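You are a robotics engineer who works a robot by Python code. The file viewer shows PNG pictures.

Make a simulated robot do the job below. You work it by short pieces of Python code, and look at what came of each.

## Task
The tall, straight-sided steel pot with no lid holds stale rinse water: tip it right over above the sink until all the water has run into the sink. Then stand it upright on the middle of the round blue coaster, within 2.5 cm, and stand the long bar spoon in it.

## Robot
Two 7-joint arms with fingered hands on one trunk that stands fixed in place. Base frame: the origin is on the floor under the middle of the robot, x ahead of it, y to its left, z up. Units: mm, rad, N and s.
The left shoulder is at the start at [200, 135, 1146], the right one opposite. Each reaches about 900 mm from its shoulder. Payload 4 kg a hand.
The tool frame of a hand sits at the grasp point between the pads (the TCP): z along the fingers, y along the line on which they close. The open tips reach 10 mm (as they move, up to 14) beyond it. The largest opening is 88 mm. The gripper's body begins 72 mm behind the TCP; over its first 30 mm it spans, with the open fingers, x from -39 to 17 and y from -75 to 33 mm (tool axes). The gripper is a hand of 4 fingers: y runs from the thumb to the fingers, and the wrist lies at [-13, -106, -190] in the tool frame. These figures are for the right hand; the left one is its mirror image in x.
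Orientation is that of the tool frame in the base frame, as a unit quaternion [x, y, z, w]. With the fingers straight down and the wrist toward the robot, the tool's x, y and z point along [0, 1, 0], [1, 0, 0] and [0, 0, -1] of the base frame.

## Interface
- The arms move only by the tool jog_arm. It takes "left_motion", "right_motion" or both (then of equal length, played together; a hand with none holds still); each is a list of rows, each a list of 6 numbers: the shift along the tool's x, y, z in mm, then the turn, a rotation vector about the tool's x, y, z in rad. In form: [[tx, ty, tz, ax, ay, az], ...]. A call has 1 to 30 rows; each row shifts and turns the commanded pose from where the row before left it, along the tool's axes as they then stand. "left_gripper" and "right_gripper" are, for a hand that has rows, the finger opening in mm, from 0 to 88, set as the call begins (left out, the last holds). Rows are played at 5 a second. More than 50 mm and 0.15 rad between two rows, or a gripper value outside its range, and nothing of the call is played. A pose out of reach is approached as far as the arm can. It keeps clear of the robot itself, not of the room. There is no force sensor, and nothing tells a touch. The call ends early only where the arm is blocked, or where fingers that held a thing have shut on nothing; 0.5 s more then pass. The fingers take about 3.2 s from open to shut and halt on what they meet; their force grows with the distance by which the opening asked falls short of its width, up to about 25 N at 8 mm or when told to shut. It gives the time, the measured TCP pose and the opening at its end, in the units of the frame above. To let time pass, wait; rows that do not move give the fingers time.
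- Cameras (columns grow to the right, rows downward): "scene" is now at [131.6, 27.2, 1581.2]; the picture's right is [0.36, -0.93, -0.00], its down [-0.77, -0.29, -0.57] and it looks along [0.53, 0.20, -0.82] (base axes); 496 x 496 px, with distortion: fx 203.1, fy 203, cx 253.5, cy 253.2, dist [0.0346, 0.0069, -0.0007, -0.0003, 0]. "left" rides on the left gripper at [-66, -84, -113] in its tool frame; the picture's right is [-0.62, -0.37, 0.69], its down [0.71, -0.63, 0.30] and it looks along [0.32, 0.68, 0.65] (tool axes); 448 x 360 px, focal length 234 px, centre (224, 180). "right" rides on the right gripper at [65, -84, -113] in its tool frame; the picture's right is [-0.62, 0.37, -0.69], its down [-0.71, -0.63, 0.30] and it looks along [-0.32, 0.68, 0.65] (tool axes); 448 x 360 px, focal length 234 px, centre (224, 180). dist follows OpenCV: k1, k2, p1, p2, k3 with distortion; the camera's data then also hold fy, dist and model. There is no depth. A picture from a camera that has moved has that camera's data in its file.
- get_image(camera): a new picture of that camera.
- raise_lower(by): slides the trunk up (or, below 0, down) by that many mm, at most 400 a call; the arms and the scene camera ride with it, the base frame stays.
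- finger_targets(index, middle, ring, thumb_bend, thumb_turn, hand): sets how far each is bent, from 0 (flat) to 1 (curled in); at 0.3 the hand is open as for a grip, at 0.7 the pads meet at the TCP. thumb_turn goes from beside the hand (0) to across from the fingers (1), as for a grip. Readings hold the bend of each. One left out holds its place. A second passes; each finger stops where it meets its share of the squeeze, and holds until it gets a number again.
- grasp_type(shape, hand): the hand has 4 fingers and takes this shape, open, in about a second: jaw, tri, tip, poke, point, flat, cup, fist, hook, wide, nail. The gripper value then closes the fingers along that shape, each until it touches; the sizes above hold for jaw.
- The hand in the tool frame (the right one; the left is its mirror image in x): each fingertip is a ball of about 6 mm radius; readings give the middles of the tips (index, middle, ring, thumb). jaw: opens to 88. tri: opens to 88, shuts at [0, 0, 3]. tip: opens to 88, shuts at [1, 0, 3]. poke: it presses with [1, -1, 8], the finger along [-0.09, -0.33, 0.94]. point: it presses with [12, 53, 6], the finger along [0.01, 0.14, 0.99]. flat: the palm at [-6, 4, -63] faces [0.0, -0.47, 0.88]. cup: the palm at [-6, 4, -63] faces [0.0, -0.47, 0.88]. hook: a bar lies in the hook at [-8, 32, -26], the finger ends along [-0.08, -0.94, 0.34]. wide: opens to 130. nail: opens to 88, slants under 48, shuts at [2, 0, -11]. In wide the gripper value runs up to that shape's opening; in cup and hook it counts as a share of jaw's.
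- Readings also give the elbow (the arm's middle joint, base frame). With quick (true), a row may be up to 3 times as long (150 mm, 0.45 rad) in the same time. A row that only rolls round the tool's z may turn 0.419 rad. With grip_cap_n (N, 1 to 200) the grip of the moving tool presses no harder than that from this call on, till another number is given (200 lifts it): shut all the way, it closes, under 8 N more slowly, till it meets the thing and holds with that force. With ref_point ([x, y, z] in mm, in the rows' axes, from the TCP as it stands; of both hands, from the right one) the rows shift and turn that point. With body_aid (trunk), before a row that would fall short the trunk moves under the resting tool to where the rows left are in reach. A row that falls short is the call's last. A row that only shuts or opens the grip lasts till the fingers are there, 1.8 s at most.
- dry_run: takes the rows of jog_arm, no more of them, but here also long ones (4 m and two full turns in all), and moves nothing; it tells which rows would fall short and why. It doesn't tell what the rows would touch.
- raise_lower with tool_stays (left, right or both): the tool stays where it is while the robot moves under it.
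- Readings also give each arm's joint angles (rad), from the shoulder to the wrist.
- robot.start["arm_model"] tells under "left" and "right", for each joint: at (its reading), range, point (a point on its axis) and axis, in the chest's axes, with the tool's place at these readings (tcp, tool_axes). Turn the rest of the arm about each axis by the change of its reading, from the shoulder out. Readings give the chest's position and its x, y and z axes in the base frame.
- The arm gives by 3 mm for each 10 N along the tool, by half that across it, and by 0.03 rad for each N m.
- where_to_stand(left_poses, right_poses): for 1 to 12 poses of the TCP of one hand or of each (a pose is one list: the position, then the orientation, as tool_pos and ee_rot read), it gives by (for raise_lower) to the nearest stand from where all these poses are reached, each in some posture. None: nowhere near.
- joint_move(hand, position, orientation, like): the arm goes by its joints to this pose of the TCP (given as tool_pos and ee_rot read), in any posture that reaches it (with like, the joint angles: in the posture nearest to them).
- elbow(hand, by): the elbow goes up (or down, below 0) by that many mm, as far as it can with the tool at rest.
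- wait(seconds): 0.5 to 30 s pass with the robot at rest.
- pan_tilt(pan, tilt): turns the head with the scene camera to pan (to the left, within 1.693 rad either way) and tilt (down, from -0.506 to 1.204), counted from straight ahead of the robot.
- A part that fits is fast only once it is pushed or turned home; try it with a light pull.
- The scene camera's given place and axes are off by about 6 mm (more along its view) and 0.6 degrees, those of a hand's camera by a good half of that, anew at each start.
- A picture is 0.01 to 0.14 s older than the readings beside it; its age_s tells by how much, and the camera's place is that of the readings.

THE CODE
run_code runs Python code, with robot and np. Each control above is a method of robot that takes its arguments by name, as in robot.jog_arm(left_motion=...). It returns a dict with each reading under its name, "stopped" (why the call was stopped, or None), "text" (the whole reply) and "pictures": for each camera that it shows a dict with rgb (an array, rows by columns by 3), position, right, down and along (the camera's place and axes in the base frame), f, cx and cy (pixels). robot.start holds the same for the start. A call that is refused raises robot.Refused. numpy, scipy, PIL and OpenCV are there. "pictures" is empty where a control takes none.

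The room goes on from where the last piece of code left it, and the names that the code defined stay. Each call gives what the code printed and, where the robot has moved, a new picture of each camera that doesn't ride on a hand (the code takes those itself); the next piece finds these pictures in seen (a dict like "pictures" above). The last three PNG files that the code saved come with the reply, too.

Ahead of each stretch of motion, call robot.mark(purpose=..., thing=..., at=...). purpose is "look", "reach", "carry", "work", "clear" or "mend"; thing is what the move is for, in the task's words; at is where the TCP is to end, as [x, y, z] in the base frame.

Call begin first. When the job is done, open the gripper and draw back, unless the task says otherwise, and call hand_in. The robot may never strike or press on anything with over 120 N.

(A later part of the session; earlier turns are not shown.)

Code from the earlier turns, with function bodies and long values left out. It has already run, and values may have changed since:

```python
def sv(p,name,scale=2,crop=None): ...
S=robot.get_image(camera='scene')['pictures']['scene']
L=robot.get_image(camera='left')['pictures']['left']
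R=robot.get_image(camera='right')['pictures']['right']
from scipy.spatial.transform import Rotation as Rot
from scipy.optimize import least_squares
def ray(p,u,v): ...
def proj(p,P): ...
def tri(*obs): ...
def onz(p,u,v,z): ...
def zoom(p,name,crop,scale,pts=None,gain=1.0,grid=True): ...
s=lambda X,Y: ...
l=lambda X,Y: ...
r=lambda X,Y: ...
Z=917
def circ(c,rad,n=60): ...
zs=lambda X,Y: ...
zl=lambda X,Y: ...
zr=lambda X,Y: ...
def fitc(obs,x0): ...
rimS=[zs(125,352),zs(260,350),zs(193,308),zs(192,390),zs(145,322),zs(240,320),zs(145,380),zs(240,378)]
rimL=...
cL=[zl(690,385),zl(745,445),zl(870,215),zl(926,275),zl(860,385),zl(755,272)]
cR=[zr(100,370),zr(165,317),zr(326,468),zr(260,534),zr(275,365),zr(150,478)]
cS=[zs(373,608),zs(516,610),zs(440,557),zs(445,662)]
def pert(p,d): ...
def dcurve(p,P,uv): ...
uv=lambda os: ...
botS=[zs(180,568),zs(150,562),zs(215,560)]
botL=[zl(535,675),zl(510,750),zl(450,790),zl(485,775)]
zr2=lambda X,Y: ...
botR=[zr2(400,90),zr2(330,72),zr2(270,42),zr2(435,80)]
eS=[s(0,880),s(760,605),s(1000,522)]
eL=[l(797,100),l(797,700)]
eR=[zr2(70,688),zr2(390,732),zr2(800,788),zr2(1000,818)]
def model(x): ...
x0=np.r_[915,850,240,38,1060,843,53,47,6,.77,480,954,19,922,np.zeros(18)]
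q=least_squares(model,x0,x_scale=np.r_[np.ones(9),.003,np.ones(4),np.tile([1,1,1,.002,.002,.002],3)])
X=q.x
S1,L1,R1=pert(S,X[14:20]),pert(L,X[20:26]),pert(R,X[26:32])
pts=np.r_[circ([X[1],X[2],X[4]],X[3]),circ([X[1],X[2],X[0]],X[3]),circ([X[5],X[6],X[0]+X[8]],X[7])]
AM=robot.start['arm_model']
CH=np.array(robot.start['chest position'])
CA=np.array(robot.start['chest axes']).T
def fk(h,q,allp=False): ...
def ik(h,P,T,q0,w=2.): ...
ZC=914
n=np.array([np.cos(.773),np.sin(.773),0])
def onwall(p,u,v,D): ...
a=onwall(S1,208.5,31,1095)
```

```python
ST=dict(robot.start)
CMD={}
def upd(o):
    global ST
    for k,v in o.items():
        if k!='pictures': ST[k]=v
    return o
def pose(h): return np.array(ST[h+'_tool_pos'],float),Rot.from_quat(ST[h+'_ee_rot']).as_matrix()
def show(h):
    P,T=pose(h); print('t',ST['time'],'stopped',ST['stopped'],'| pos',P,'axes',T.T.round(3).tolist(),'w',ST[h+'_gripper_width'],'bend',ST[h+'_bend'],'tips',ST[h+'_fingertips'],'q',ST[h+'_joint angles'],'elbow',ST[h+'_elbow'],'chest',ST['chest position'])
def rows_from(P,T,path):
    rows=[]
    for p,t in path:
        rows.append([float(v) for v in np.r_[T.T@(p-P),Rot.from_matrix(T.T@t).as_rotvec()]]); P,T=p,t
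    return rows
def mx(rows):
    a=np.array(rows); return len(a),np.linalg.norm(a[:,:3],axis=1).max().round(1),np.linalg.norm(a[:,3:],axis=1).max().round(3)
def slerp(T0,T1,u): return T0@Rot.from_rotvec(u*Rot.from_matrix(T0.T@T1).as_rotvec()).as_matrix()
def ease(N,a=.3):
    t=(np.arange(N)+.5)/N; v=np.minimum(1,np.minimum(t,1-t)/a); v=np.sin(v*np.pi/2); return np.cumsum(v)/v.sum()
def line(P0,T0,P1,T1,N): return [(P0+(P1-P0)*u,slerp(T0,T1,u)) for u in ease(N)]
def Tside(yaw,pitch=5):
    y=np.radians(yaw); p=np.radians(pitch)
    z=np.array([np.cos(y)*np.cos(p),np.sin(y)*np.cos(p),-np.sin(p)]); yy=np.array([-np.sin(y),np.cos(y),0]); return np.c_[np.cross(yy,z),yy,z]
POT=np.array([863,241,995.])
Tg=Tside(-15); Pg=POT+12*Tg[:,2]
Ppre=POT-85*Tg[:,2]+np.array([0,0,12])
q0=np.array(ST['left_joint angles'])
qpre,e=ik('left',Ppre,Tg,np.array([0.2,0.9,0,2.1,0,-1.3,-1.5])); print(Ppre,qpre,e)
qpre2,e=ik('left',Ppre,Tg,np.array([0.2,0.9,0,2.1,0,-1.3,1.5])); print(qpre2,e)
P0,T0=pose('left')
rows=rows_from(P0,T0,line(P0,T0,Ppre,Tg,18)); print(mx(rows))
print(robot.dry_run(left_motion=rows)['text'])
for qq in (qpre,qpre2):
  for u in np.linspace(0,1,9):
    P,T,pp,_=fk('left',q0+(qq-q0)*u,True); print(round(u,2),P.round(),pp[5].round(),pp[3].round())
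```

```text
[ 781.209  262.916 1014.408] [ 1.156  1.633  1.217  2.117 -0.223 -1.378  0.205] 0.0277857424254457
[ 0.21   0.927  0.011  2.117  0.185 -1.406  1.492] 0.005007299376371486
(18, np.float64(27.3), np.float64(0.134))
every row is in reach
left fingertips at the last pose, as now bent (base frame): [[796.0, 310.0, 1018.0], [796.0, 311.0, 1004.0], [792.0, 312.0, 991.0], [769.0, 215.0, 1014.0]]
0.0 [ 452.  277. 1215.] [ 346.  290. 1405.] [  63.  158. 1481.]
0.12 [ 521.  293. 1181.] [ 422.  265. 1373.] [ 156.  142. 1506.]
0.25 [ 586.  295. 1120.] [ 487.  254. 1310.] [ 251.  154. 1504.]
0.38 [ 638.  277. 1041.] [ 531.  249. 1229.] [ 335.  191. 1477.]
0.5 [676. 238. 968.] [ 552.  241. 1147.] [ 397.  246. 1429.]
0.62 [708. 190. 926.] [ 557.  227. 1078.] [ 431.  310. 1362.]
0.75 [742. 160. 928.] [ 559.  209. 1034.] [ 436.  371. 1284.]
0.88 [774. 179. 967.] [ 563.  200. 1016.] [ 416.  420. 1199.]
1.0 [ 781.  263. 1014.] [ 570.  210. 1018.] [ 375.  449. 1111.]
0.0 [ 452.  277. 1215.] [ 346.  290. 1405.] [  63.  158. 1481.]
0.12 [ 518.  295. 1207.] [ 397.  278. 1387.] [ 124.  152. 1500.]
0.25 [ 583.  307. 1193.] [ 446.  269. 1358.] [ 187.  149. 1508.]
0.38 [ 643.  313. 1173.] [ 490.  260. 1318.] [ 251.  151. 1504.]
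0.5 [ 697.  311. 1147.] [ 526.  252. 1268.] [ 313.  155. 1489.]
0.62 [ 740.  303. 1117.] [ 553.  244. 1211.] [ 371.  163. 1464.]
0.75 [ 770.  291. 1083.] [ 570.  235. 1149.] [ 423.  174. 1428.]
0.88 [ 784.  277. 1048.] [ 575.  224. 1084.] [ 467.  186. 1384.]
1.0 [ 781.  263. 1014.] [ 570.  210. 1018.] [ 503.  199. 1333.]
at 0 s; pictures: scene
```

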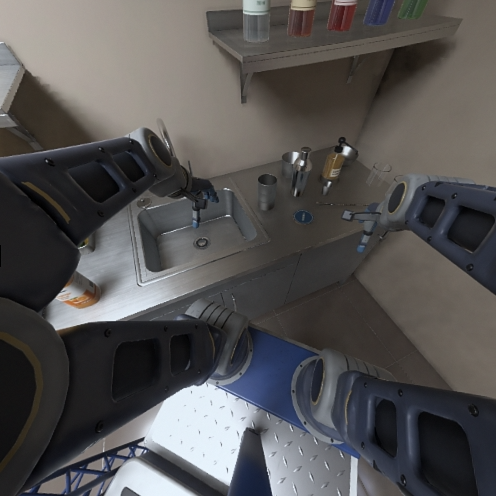

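```python
Ppre=POT-95*Tg[:,2]+np.array([0,0,15])
robot.mark(purpose='reach',thing='tall steel pot',at=[float(v) for v in Pg])
upd(robot.grasp_type(shape='wide',hand='left')); show('left')
o=upd(robot.joint_move(hand='left',position=[float(v) for v in Ppre],orientation=[float(v) for v in Rot.from_matrix(Tg).as_quat()],like=[float(v) for v in qpre2])); show('left')
CMD['left']=(Ppre,Tg)
def pic(c): return robot.get_image(camera=c)['pictures'][c]
L2=pic('left'); S2=pic('scene'); R2=pic('right')
zoom(L2,'l.png',(0,0,448,360),2.5,pts,gain=1.3); zoom(pert(S2,X[14:20]),'s.png',(100,80,400,330),4,pts,gain=1.3); zoom(R2,'r.png',(0,0,448,360),2,pts,gain=1.3)
```

```text
t 0.9 stopped None | pos [ 453.1  276.8 1215.1] axes [[0.0, 1.0, 0.0], [1.0, 0.0, 0.0], [0.0, 0.0, -1.0]] w 127.9 bend [0.14, 0.17, 0.14, 0.0, 1.0] tips [[-4.5, 68.6, -11.6], [9.2, 67.8, -9.3], [23.2, 70.3, -12.6], [0.6, -69.7, -11.8]] q [-0.024, -0.475, -0.572, 2.339, 0.131, 0.654, -0.649] elbow [64.7, 157.8, 1482.0] chest [200.3, -0.7, 1145.7]
t 5.2 stopped None | pos [ 772.2  265.7 1019.8] axes [[-0.084, 0.02, -0.996], [0.258, 0.966, -0.003], [0.962, -0.257, -0.087]] w 130.0 bend [0.13, 0.15, 0.12, 0.0, 1.0] tips [[-5.5, 70.1, -11.8], [8.4, 70.7, -10.2], [23.1, 70.6, -14.2], [-0.2, -71.4, -13.6]] q [0.234, 0.906, 0.024, 2.159, 0.169, -1.428, 1.489] elbow [496.2, 204.0, 1342.2] chest [201.7, 0.4, 1145.8]
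at 5 s; pictures: scene, l.png, s.png, r.png
```

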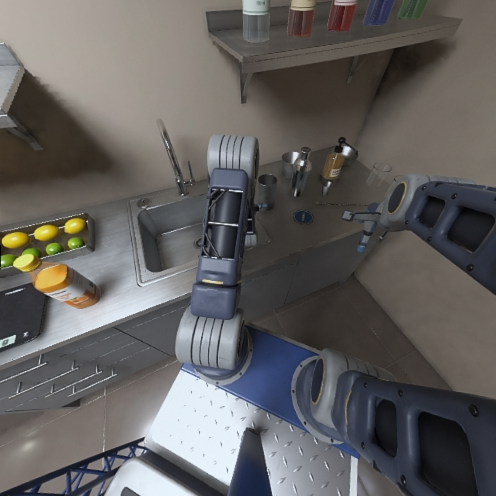

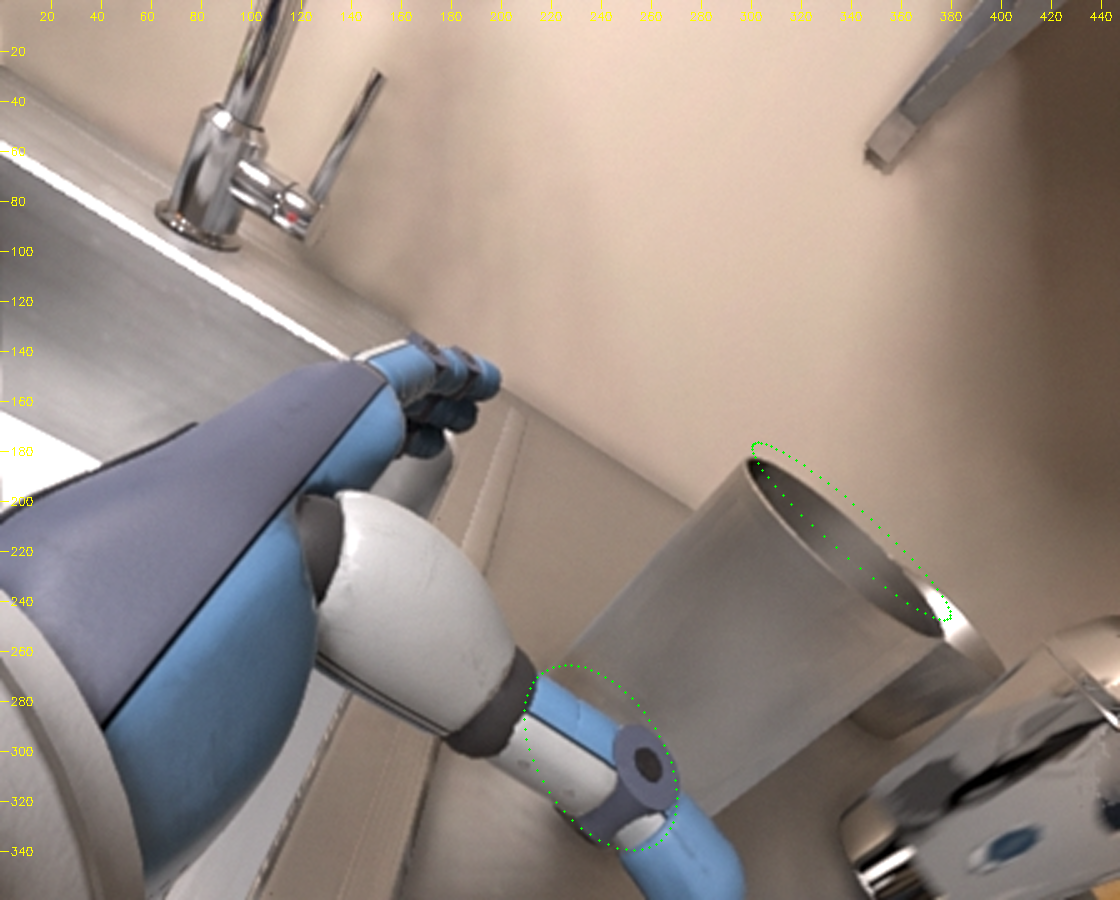

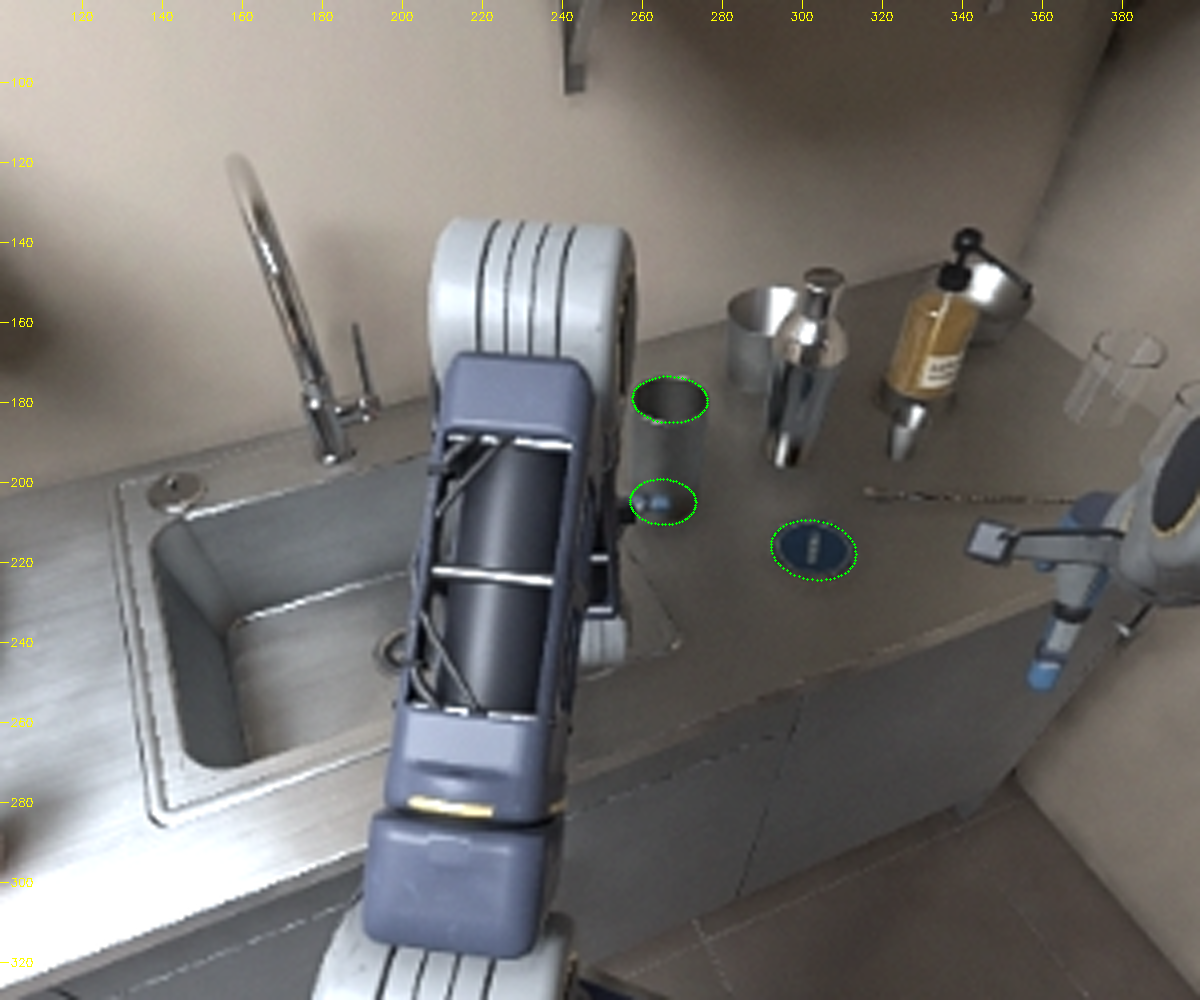

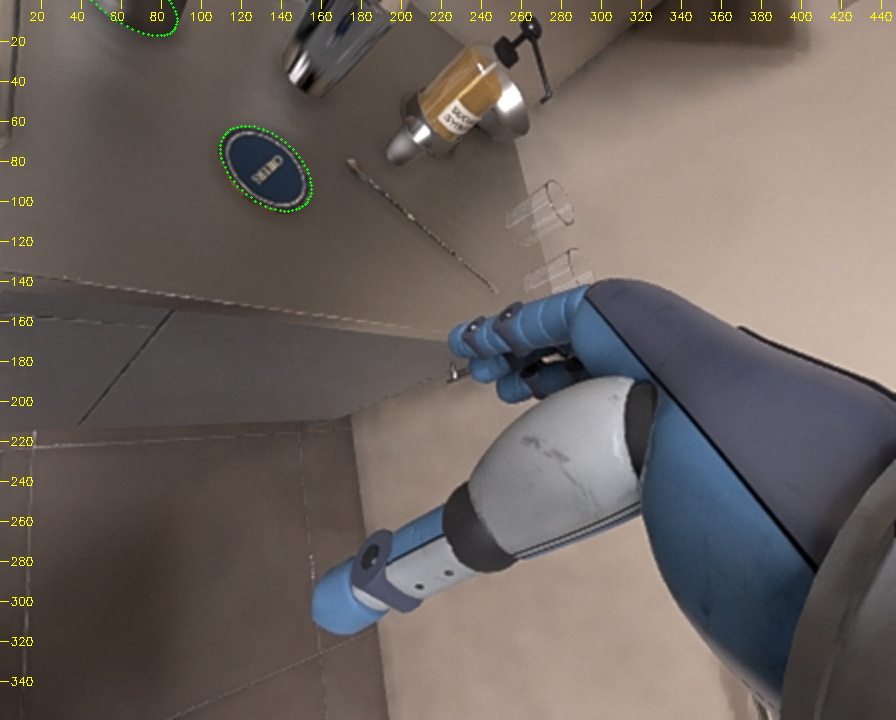

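```python
zoom(L2,'l.png',(210,165,400,360),6,gain=1.4)
zoom(S2,'s.png',(140,105,215,205),10,gain=1.4)
for D in (800,830,860,890): print(D,onwall(S1,178,176,D),onwall(S1,159,119,D+70))
print(onz(S1,182.5,193,ZC), onz(L2,79,88,ZC), tri((S1,182.5,193),(L2,79,88)), tri((S1,188.5,160.5),(L2,151,29)))
```

```text
800 [ 632.278  497.508 1149.095] [ 684.427  544.296 1297.087]
830 [ 654.014  518.19  1130.154] [ 706.22   564.919 1285.775]
860 [ 675.749  538.871 1111.213] [ 728.012  585.541 1274.463]
890 [ 697.484  559.552 1092.273] [ 749.804  606.164 1263.152]
[790.21  656.156 914.   ] [796.578 661.863 914.   ] (array([793.829, 658.255, 913.662]), [2.4, 2.4]) (array([ 842.959,  609.107, 1064.951]), [1.2, 1.2])
at 5 s; pictures: l.png, s.png
```

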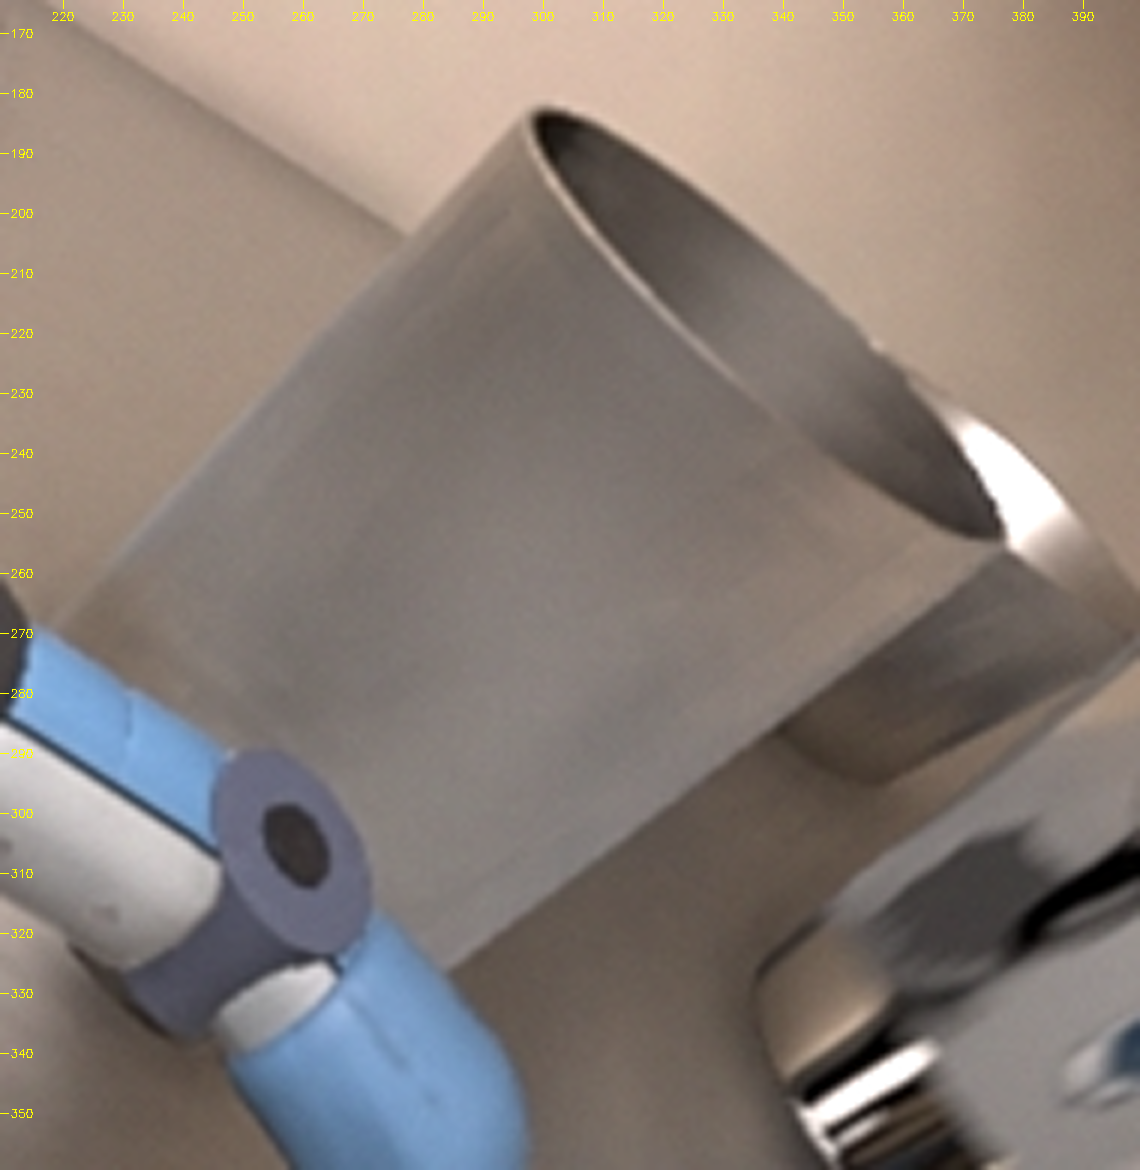

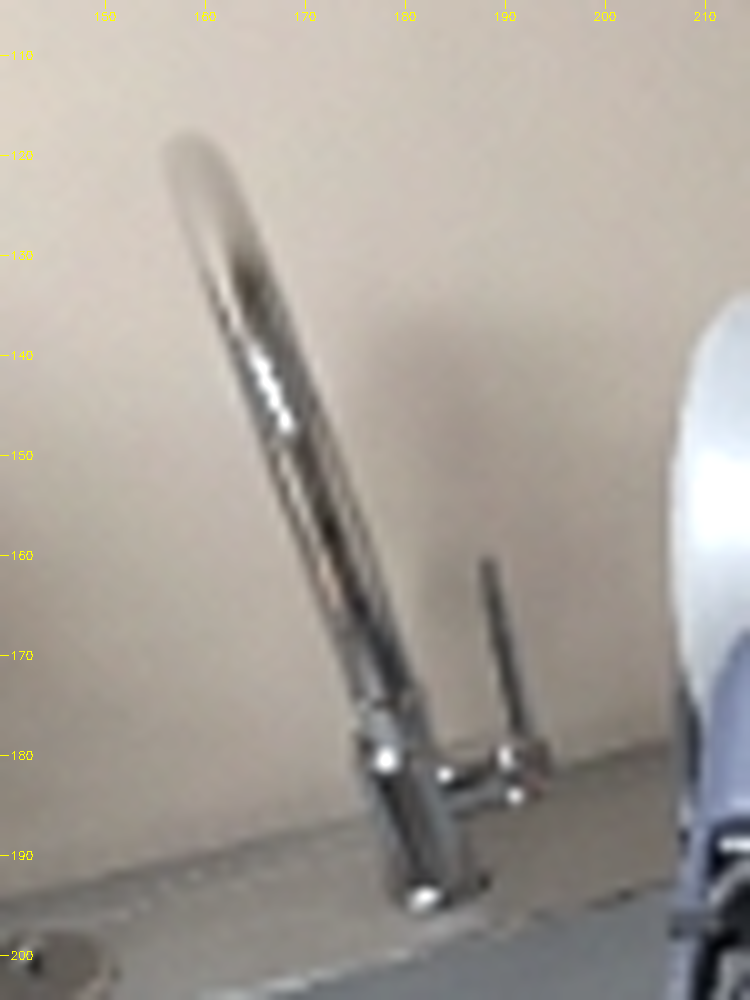

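```python
def pertc(p,d):
    B=np.c_[p['right'],p['down'],p['along']]; return pert(p,np.r_[B@d[:3],B@d[3:6]])
z2=lambda X,Y:(L2,210+X/6-.5,165+Y/6-.5)
rimL2=[z2(524,122),z2(548,106),z2(620,135),z2(720,208),z2(850,320),z2(960,440),z2(1007,535),z2(930,522),z2(830,457),z2(700,353),z2(600,255),z2(550,185)]
sideL2=[z2(400,240),z2(250,410),z2(120,555),z2(460,965),z2(620,845),z2(780,727),z2(950,595)]
botL2=[z2(100,985),z2(150,1028)]
def model2(x):
    Zc,px,py,pr,pt,cx,cy,cr,ct,ea,ed,sx,sy,sz=x[:14]
    cs=[pertc(S,x[14:20]),pertc(L,x[20:26]),pertc(R,x[26:32])]; c2=pertc(L2,x[20:26])
    res=[]
    for c,o in zip(cs+[c2],[rimS,rimL,[],rimL2]): res+=dcurve(c,circ([px,py,pt],pr),uv(o))
    for c,o in zip(cs+[c2],[botS,botL,botR,botL2]): res+=dcurve(c,circ([px,py,Zc],pr),uv(o))
    for c,o in zip(cs,[cS,cL,cR]): res+=dcurve(c,circ([cx,cy,Zc+ct],cr),uv(o))
    for q in uv(sideL2):
        o,d=ray(c2,*q); d2=d[:2]/np.linalg.norm(d[:2]); v=np.array([px,py])-o[:2]; res.append(abs(d2[0]*v[1]-d2[1]*v[0])-pr)
    n=np.array([np.cos(ea),np.sin(ea)])
    for c,o in zip(cs,[eS,eL,eR]): res+=[(onz(c,*q,Zc)[:2]@n-ed)/5 for q in uv(o)]
    for c,o in zip(cs,[zs(533,509),zl(700,188),zr(423,398)]): res+=list(proj(c,[sx,sy,sz])[0]-o[1:])
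    res=[v/.5 for v in res]
    res+=[(ct-6)/1.5,(sz-Zc-6)/3]
    res+=list(x[14:17]/4)+list(x[17:20]/.007)+list(x[20:23]/2)+list(x[23:26]/.004)+list(x[26:29]/2)+list(x[29:32]/.004)
    return np.array(res)
q=least_squares(model2,np.r_[X[:14],np.zeros(18)],x_scale=np.r_[np.ones(9),.003,np.ones(4),np.tile([1,1,1,.002,.002,.002],3)])
X2=q.x;print(X2[:14]); print(X2[14:].reshape(3,6)); print(np.sqrt(np.diag(np.linalg.inv(q.jac.T@q.jac)))[:14]); print(np.round(q.fun,1))
```

```text
[ 910.572  870.588  238.817   41.92  1049.601  849.135   48.723   48.154    4.926    0.771  484.549  962.293   13.108  917.502]
[[ 4.461 -1.65   0.071  0.007  0.007 -0.004]
 [ 3.441 -0.167  0.665  0.004 -0.002  0.002]
 [ 1.823  0.409  1.758 -0.006  0.003  0.004]]
[1.993 2.198 1.052 0.346 1.33  2.819 1.202 0.46  1.225 0.004 2.329 4.25  1.48  2.947]
[ 0.2 -0.6 -0.2 -0.3 -0.9 -0.1  0.6 -0.8 -1.  -2.  -0.3 -0.  -3.2 -1.2 -2.  -0.8 -1.  -1.7 -0.2  0.2  0.8 -0.2  0.1  0.1 -1.1 -1.2 -0.8  0.8  1.9  0.6  0.5
  0.6 -0.  -0.9  1.6  0.3  1.6 -0.4 -0.6  1.3 -0.1 -0.3 -1.1 -0.7 -0.5  0.9 -0.7 -0.8  0.3 -0.6 -1.2 -1.  -0.4  0.1 -0.1 -0.3  1.9  1.4  1.1  1.7  0.2 -0.7
  0.6  1.   1.7  1.2  0.5 -0.  -1.8 -0.5 -1.  -0.   0.4  1.2  1.2  0.2  1.1 -1.5 -0.6 -0.6  0.8 -0.7  0.3  1.1 -0.4  0.   1.   1.  -0.6  1.7 -0.1  0.3  1.
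 -0.4  0.6  0.9  0.2  0.9 -1.5  0.8  1. ]
at 5 s; pictures: none, as the robot has not moved
```

```python
ZC=911
def go(h,path,grip=None,dry=False,**kw):
    P,T=CMD[h]; rows=rows_from(P,T,path); print('rows',mx(rows))
    if dry:
        print(robot.dry_run(**{h+'_motion':rows})['text']); return
    a={h+'_motion':rows}
    if grip is not None: a[h+'_gripper']=grip
    o=upd(robot.jog_arm(**a,**kw)); CMD[h]=path[-1]
    if o['stopped']: print('STOPPED',o['text'])
    show(h); P,T=pose(h); print('err',P-path[-1][0],Rot.from_matrix(T@path[-1][1].T).as_rotvec()); return o
fl=lambda P:[float(v) for v in P]
POT=np.array([869.5,239,993.]); Pg=POT+10*Tg[:,2]
robot.mark(purpose='reach',thing='tall steel pot',at=fl(Pg))
o=go('left',line(*CMD['left'],Pg,Tg,7))
pts=np.r_[circ([870,239,1050],41.7),circ([870,239,ZC],41.7),circ([848,50,916],48)]
L3=pic('left'); S3=pic('scene'); R3=pic('right')
zoom(pertc(L3,X2[20:26]),'l.png',(0,0,448,360),2.5,pts,gain=1.3); zoom(pertc(S3,X2[14:20]),'s.png',(220,140,340,260),8,pts,gain=1.3); zoom(R3,'r.png',(0,0,200,150),4,gain=1.3)
```

```text
rows (7, np.float64(20.7), np.float64(0.0))
t 7.1 stopped None | pos [878.7 234.2 990.9] axes [[-0.086, 0.02, -0.996], [0.258, 0.966, -0.003], [0.962, -0.258, -0.088]] w 130.0 bend [0.13, 0.15, 0.12, 0.0, 1.0] tips [[-5.5, 70.1, -11.8], [8.4, 70.7, -10.2], [23.1, 70.6, -14.2], [-0.2, -71.4, -13.6]] q [0.157, 1.068, 0.075, 1.752, 0.29, -1.208, 1.365] elbow [529.7, 185.7, 1285.9] chest [201.8, 0.4, 1145.8]
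err [-0.423 -2.222 -1.228] [-0.003  0.002  0.001]
at 7 s; pictures: scene, l.png, s.png, r.png
```

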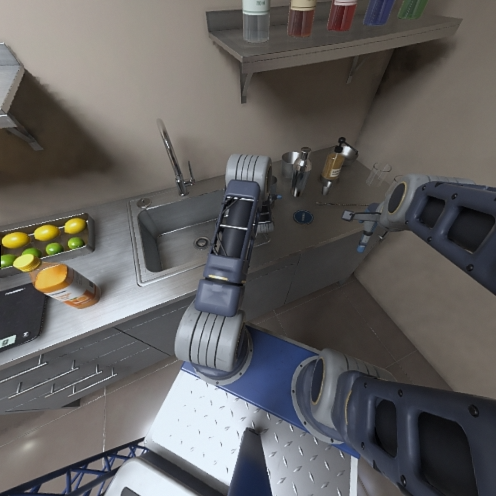

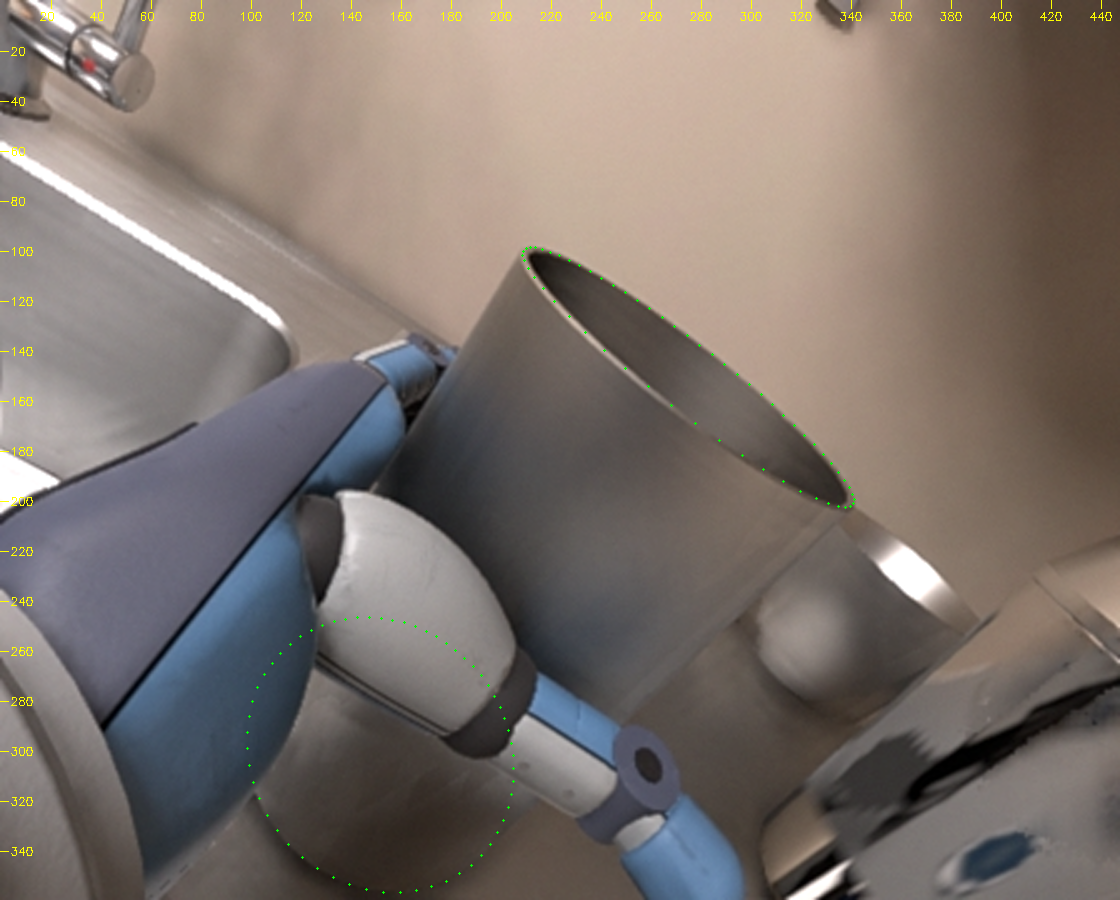

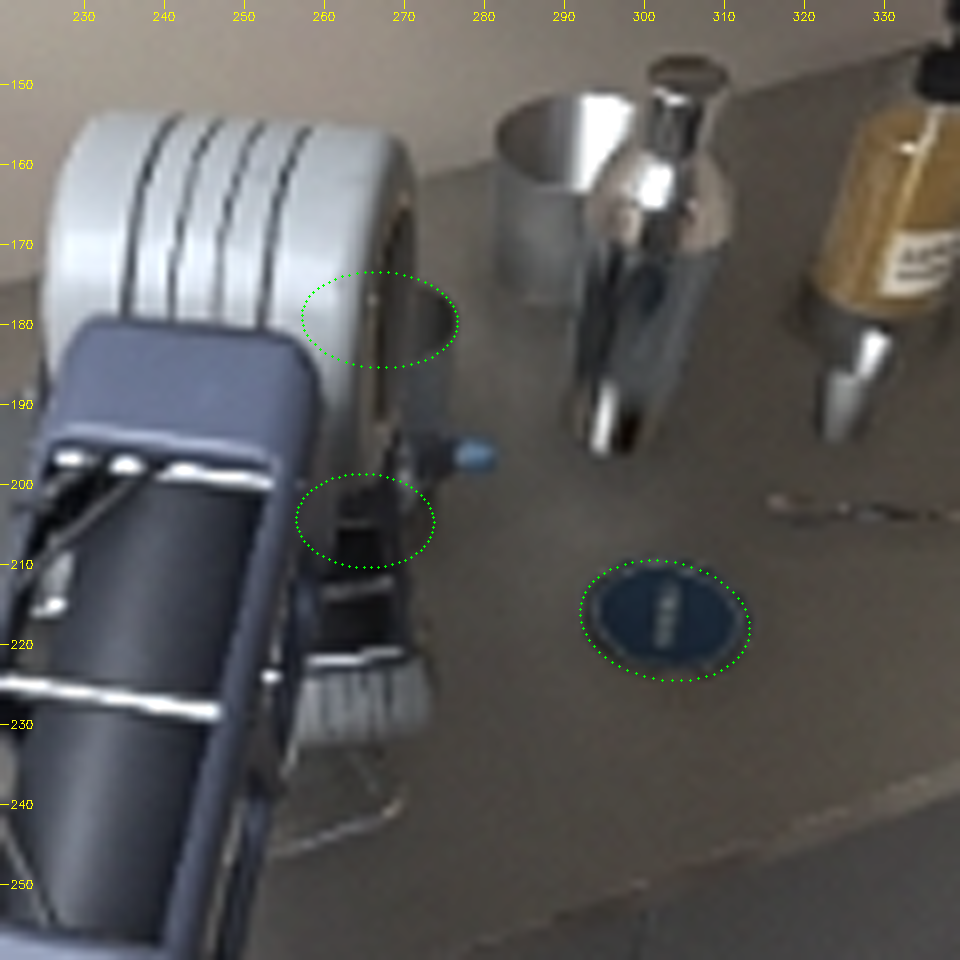

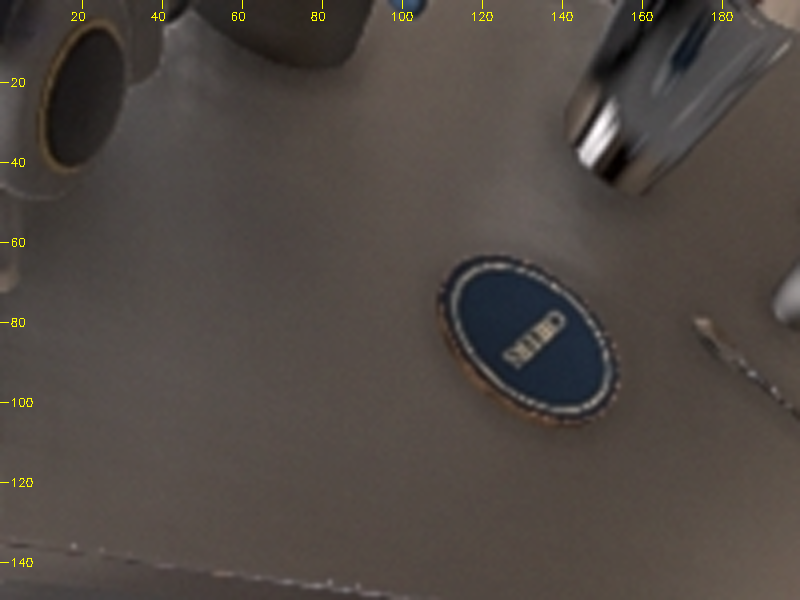

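```python
o=go('left',[CMD['left']],grip=60)
L4=pic('left')
zoom(pertc(L4,X2[20:26]),'l.png',(0,0,448,360),2.5,pts,gain=1.3)
```

```text
rows (1, np.float64(0.0), np.float64(0.0))
t 8.6 stopped None | pos [878.6 234.6 991.1] axes [[-0.086, 0.02, -0.996], [0.258, 0.966, -0.003], [0.962, -0.258, -0.088]] w 102.0 bend [0.32, 0.35, 0.37, 0.0, 1.0] tips [[-4.0, 48.9, 2.6], [8.9, 44.5, 3.8], [22.9, 42.5, -0.5], [-0.2, -66.8, -10.6]] q [0.157, 1.066, 0.075, 1.754, 0.288, -1.206, 1.367] elbow [529.7, 185.7, 1285.9] chest [201.8, 0.4, 1145.8]
err [-0.523 -1.822 -1.028] [-0.003  0.002  0.001]
at 9 s; pictures: scene, l.png
```

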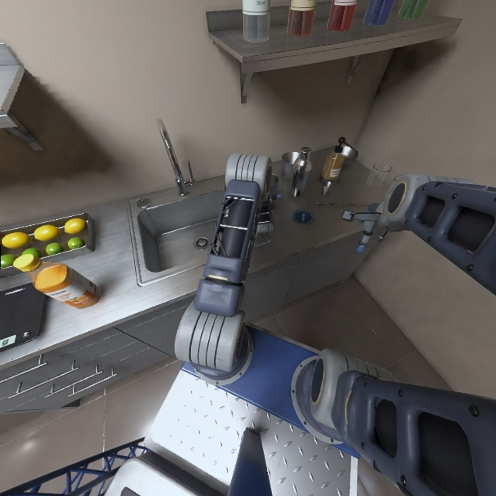

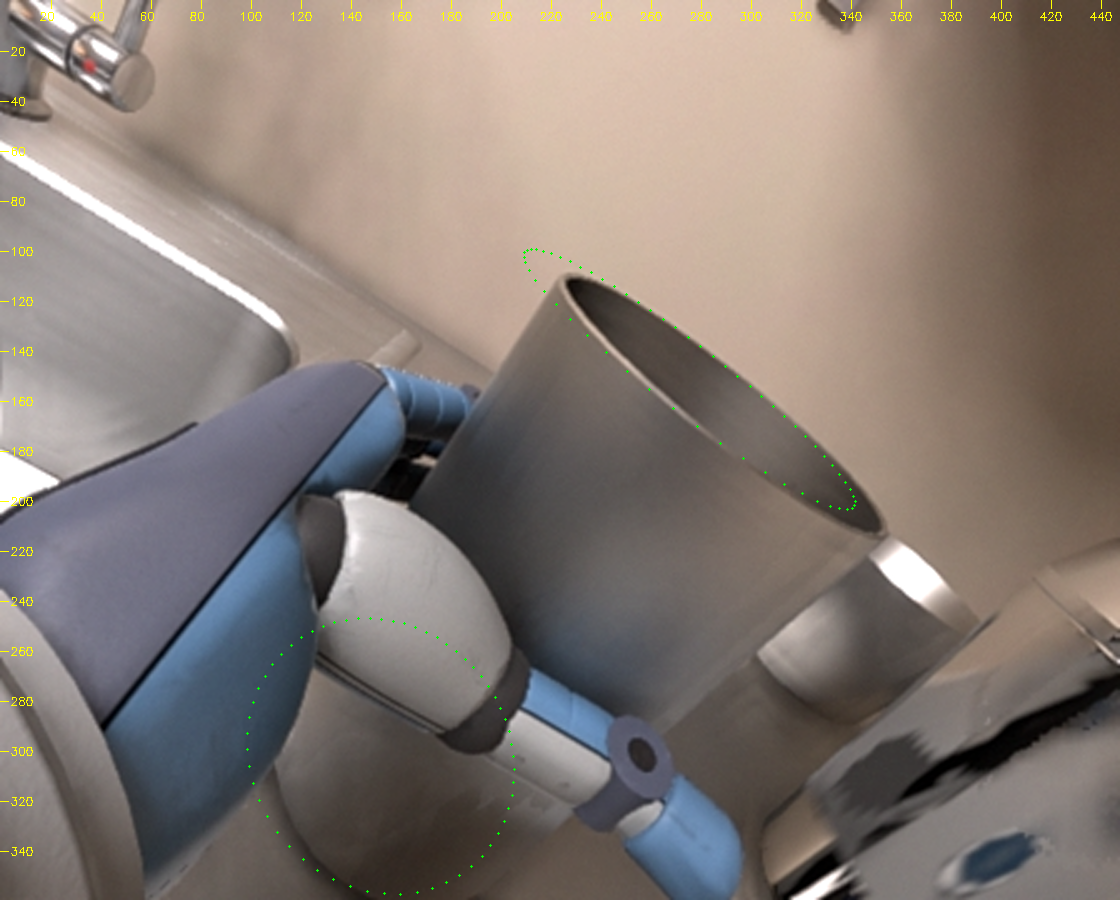

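```python
o=robot.get_image(camera='left'); print(o['text']); L5=o['pictures']['left']; R5=pic('right'); S5=pic('scene')
zoom(L5,'l.png',(90,90,370,360),4,gain=1.4); zoom(R5,'r.png',(0,0,140,70),7,gain=1.8); zoom(S5,'s.png',(240,160,300,220),12,gain=1.8)
```

```text
taken
at 9 s; pictures: l.png, r.png, s.png
```

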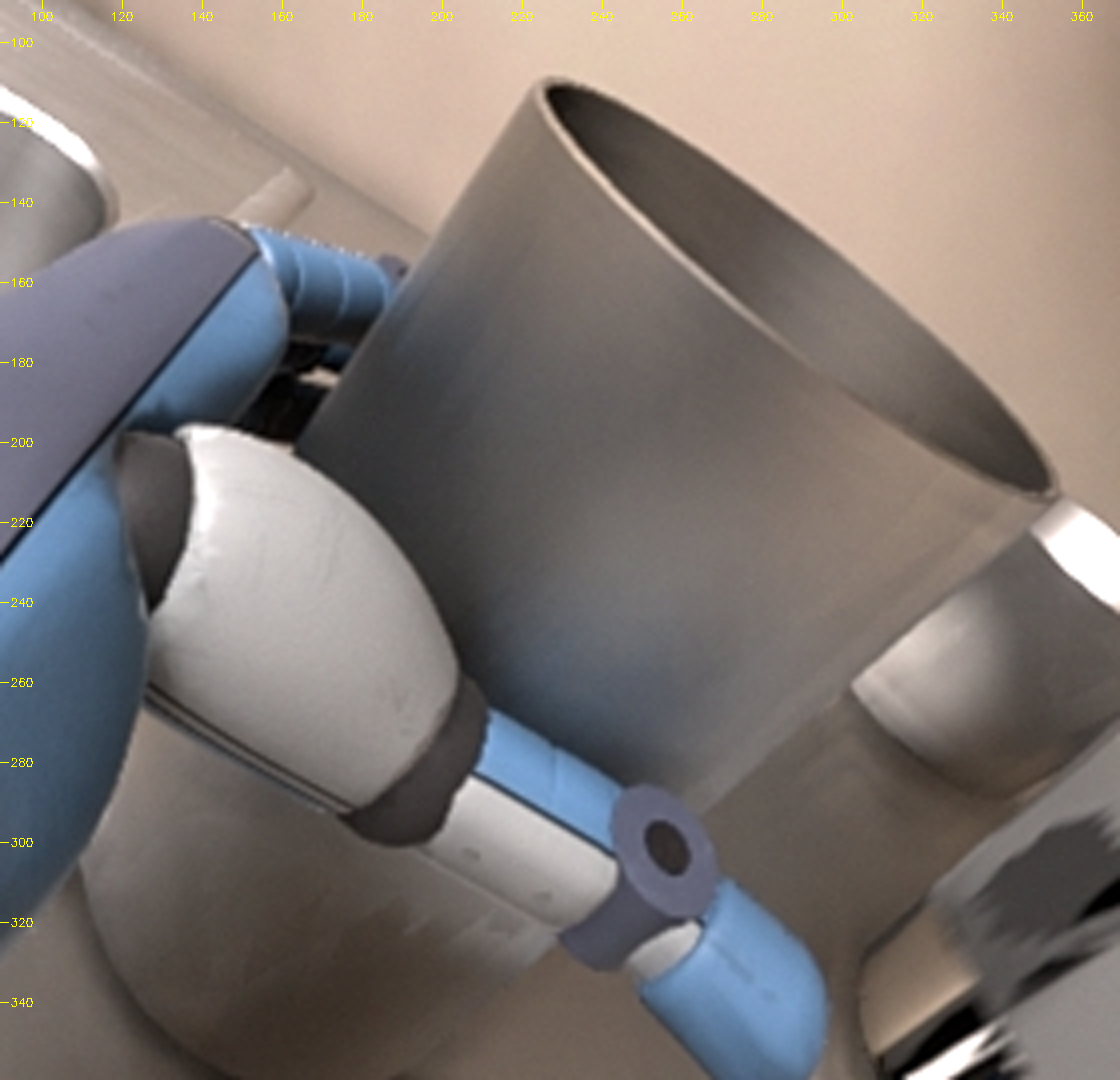

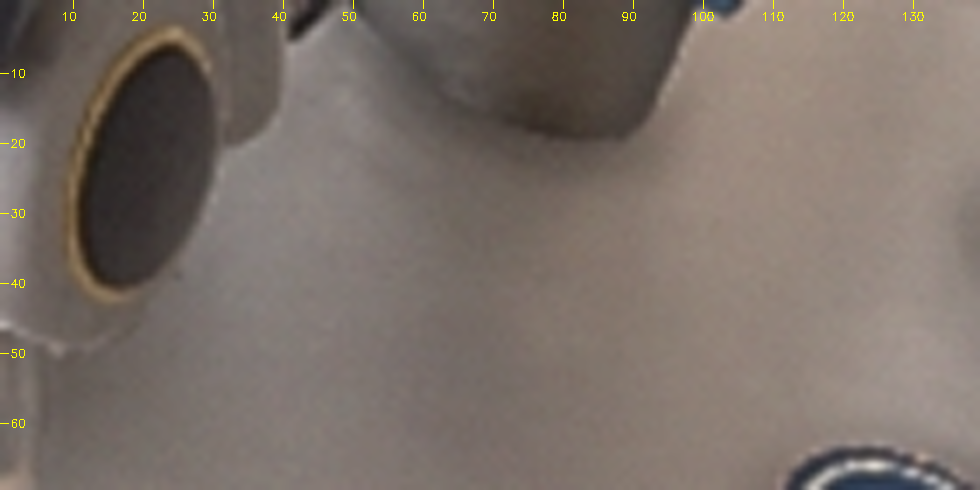

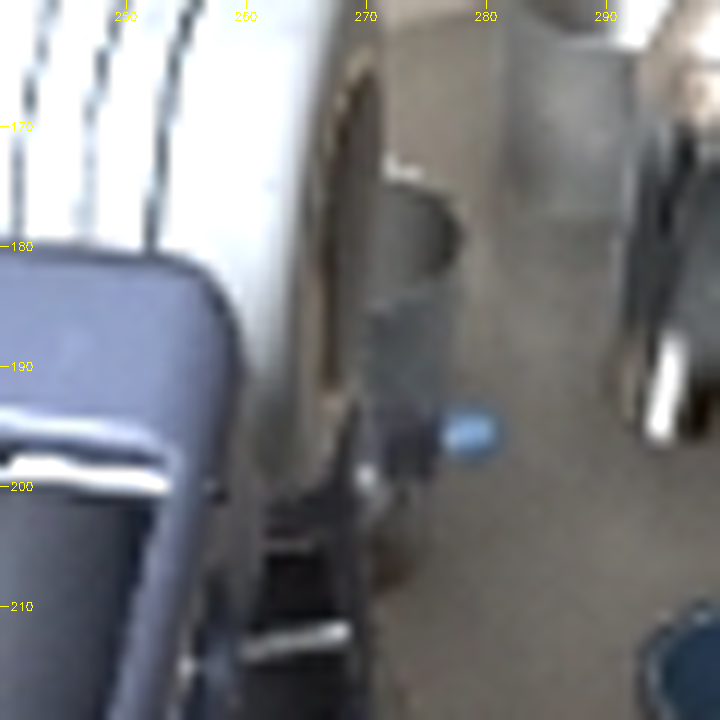

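```python
def circ3(c,a,rad,n=90):
    a=a/np.linalg.norm(a); e1=np.cross(a,[0.3,0.5,0.1]); e1/=np.linalg.norm(e1); e2=np.cross(a,e1); t=np.linspace(0,2*np.pi,n,endpoint=False)
    return c+rad*(np.outer(np.cos(t),e1)+np.outer(np.sin(t),e2))
PR,PH=41.6,139.
def fitpot(c,rim,side,bot,P,T):
    def un(x):
        a=T@np.array([-1,x[3],x[4]]); a/=np.linalg.norm(a); return P+T@x[:3],a
    def f(x):
        top,a=un(x); res=dcurve(c,circ3(top,a,PR),rim)+dcurve(c,circ3(top-PH*a,a,PR),bot)
        for q in side:
            o,d=ray(c,*q); m=np.cross(d,a); m/=np.linalg.norm(m); res.append(1.5*(abs((top-o)@m)-PR))
        return res
    q=least_squares(f,[-58,0,-15,0,-.087],x_scale=[1,1,1,.01,.01]); top,a=un(q.x); print('tool: top',q.x[:3],'axis',T.T@a,'res',np.round(q.fun,1)); print('base: top',top,'axis',a,'bottom',top-PH*a); return top,a
z5=lambda X,Y:(90+X/4-.5,90+Y/4-.5)
rim5=[z5(535,88),z5(555,75),z5(650,113),z5(760,190),z5(880,290),z5(990,400),z5(1058,490),z5(1000,485),z5(900,428),z5(770,338),z5(650,238),z5(570,152)]
side5=[z5(480,165),z5(400,288),z5(320,418),z5(1030,530),z5(860,680),z5(720,800),z5(540,955)]
bot5=[z5(85,890),z5(125,985),z5(190,1050)]
P,T=pose('left'); c5=pertc(L5,X2[20:26])
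top,a=fitpot(c5,rim5,side5,bot5,P,T)
for tp in ST['left_fingertips']:
    v=P+T@np.array(tp)-top; print('tip gap',np.linalg.norm(v-(v@a)*a)-PR-6)
# thumb joints, on the plane x~0 of the tool
def ontool(c,uvv,xv):
    o,d=ray(c,*uvv); o=T.T@(o-P); d=T.T@d; return o+d*(xv-o[0])/d[0]
for nme,q_,xv in [('IP',z5(640,880),2),('MCP',z5(420,760),3),('base',z5(140,520),4),('meta',z5(290,610),3)]:
    p=ontool(c5,q_,xv); v=P+T@p-top; print(nme,p,np.linalg.norm(v-(v@a)*a)-PR)
print(proj(c5,P+T@np.array(ST['left_fingertips'][3])), z5(760,1020))
```

```text
tool: top [-58.302  -3.604  -8.334] axis [-0.996 -0.011 -0.091] res [-0.   0.5  1.3  0.4 -0.7 -1.8 -0.7 -0.9 -0.8  0.1  0.7  0.3  0.1 -0.1 -0.5  0.3  0.3 -0.6  0.7  0.9  0.6  0.3]
base: top [ 874.652  232.108 1049.919] axis [-0.005 -0.007  1.   ] bottom [875.39  233.116 910.925]
tip gap 4.612171033323214
tip gap 0.09941503651216976
tip gap -2.425741068797201
tip gap 16.693749749584562
IP [  2.    -51.892 -12.529] 8.311497677006777
MCP [  3.    -37.094 -38.985] 8.10587955382055
base [  4.     -8.893 -67.337] 23.11401663281658
meta [  3.    -19.153 -51.289] 9.410140510948551
[[271.586 342.325]] (279.5, 344.5)
at 9 s; pictures: none, as the robot has not moved
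```

```python
zoom(L,'a.png',(100,130,320,350),5,gain=1.5); zoom(S,'b.png',(180,170,225,235),14,gain=1.6); zoom(S,'c.png',(335,195,390,260),14,gain=1.6)
```

```text
at 9 s; pictures: a.png, b.png, c.png
```

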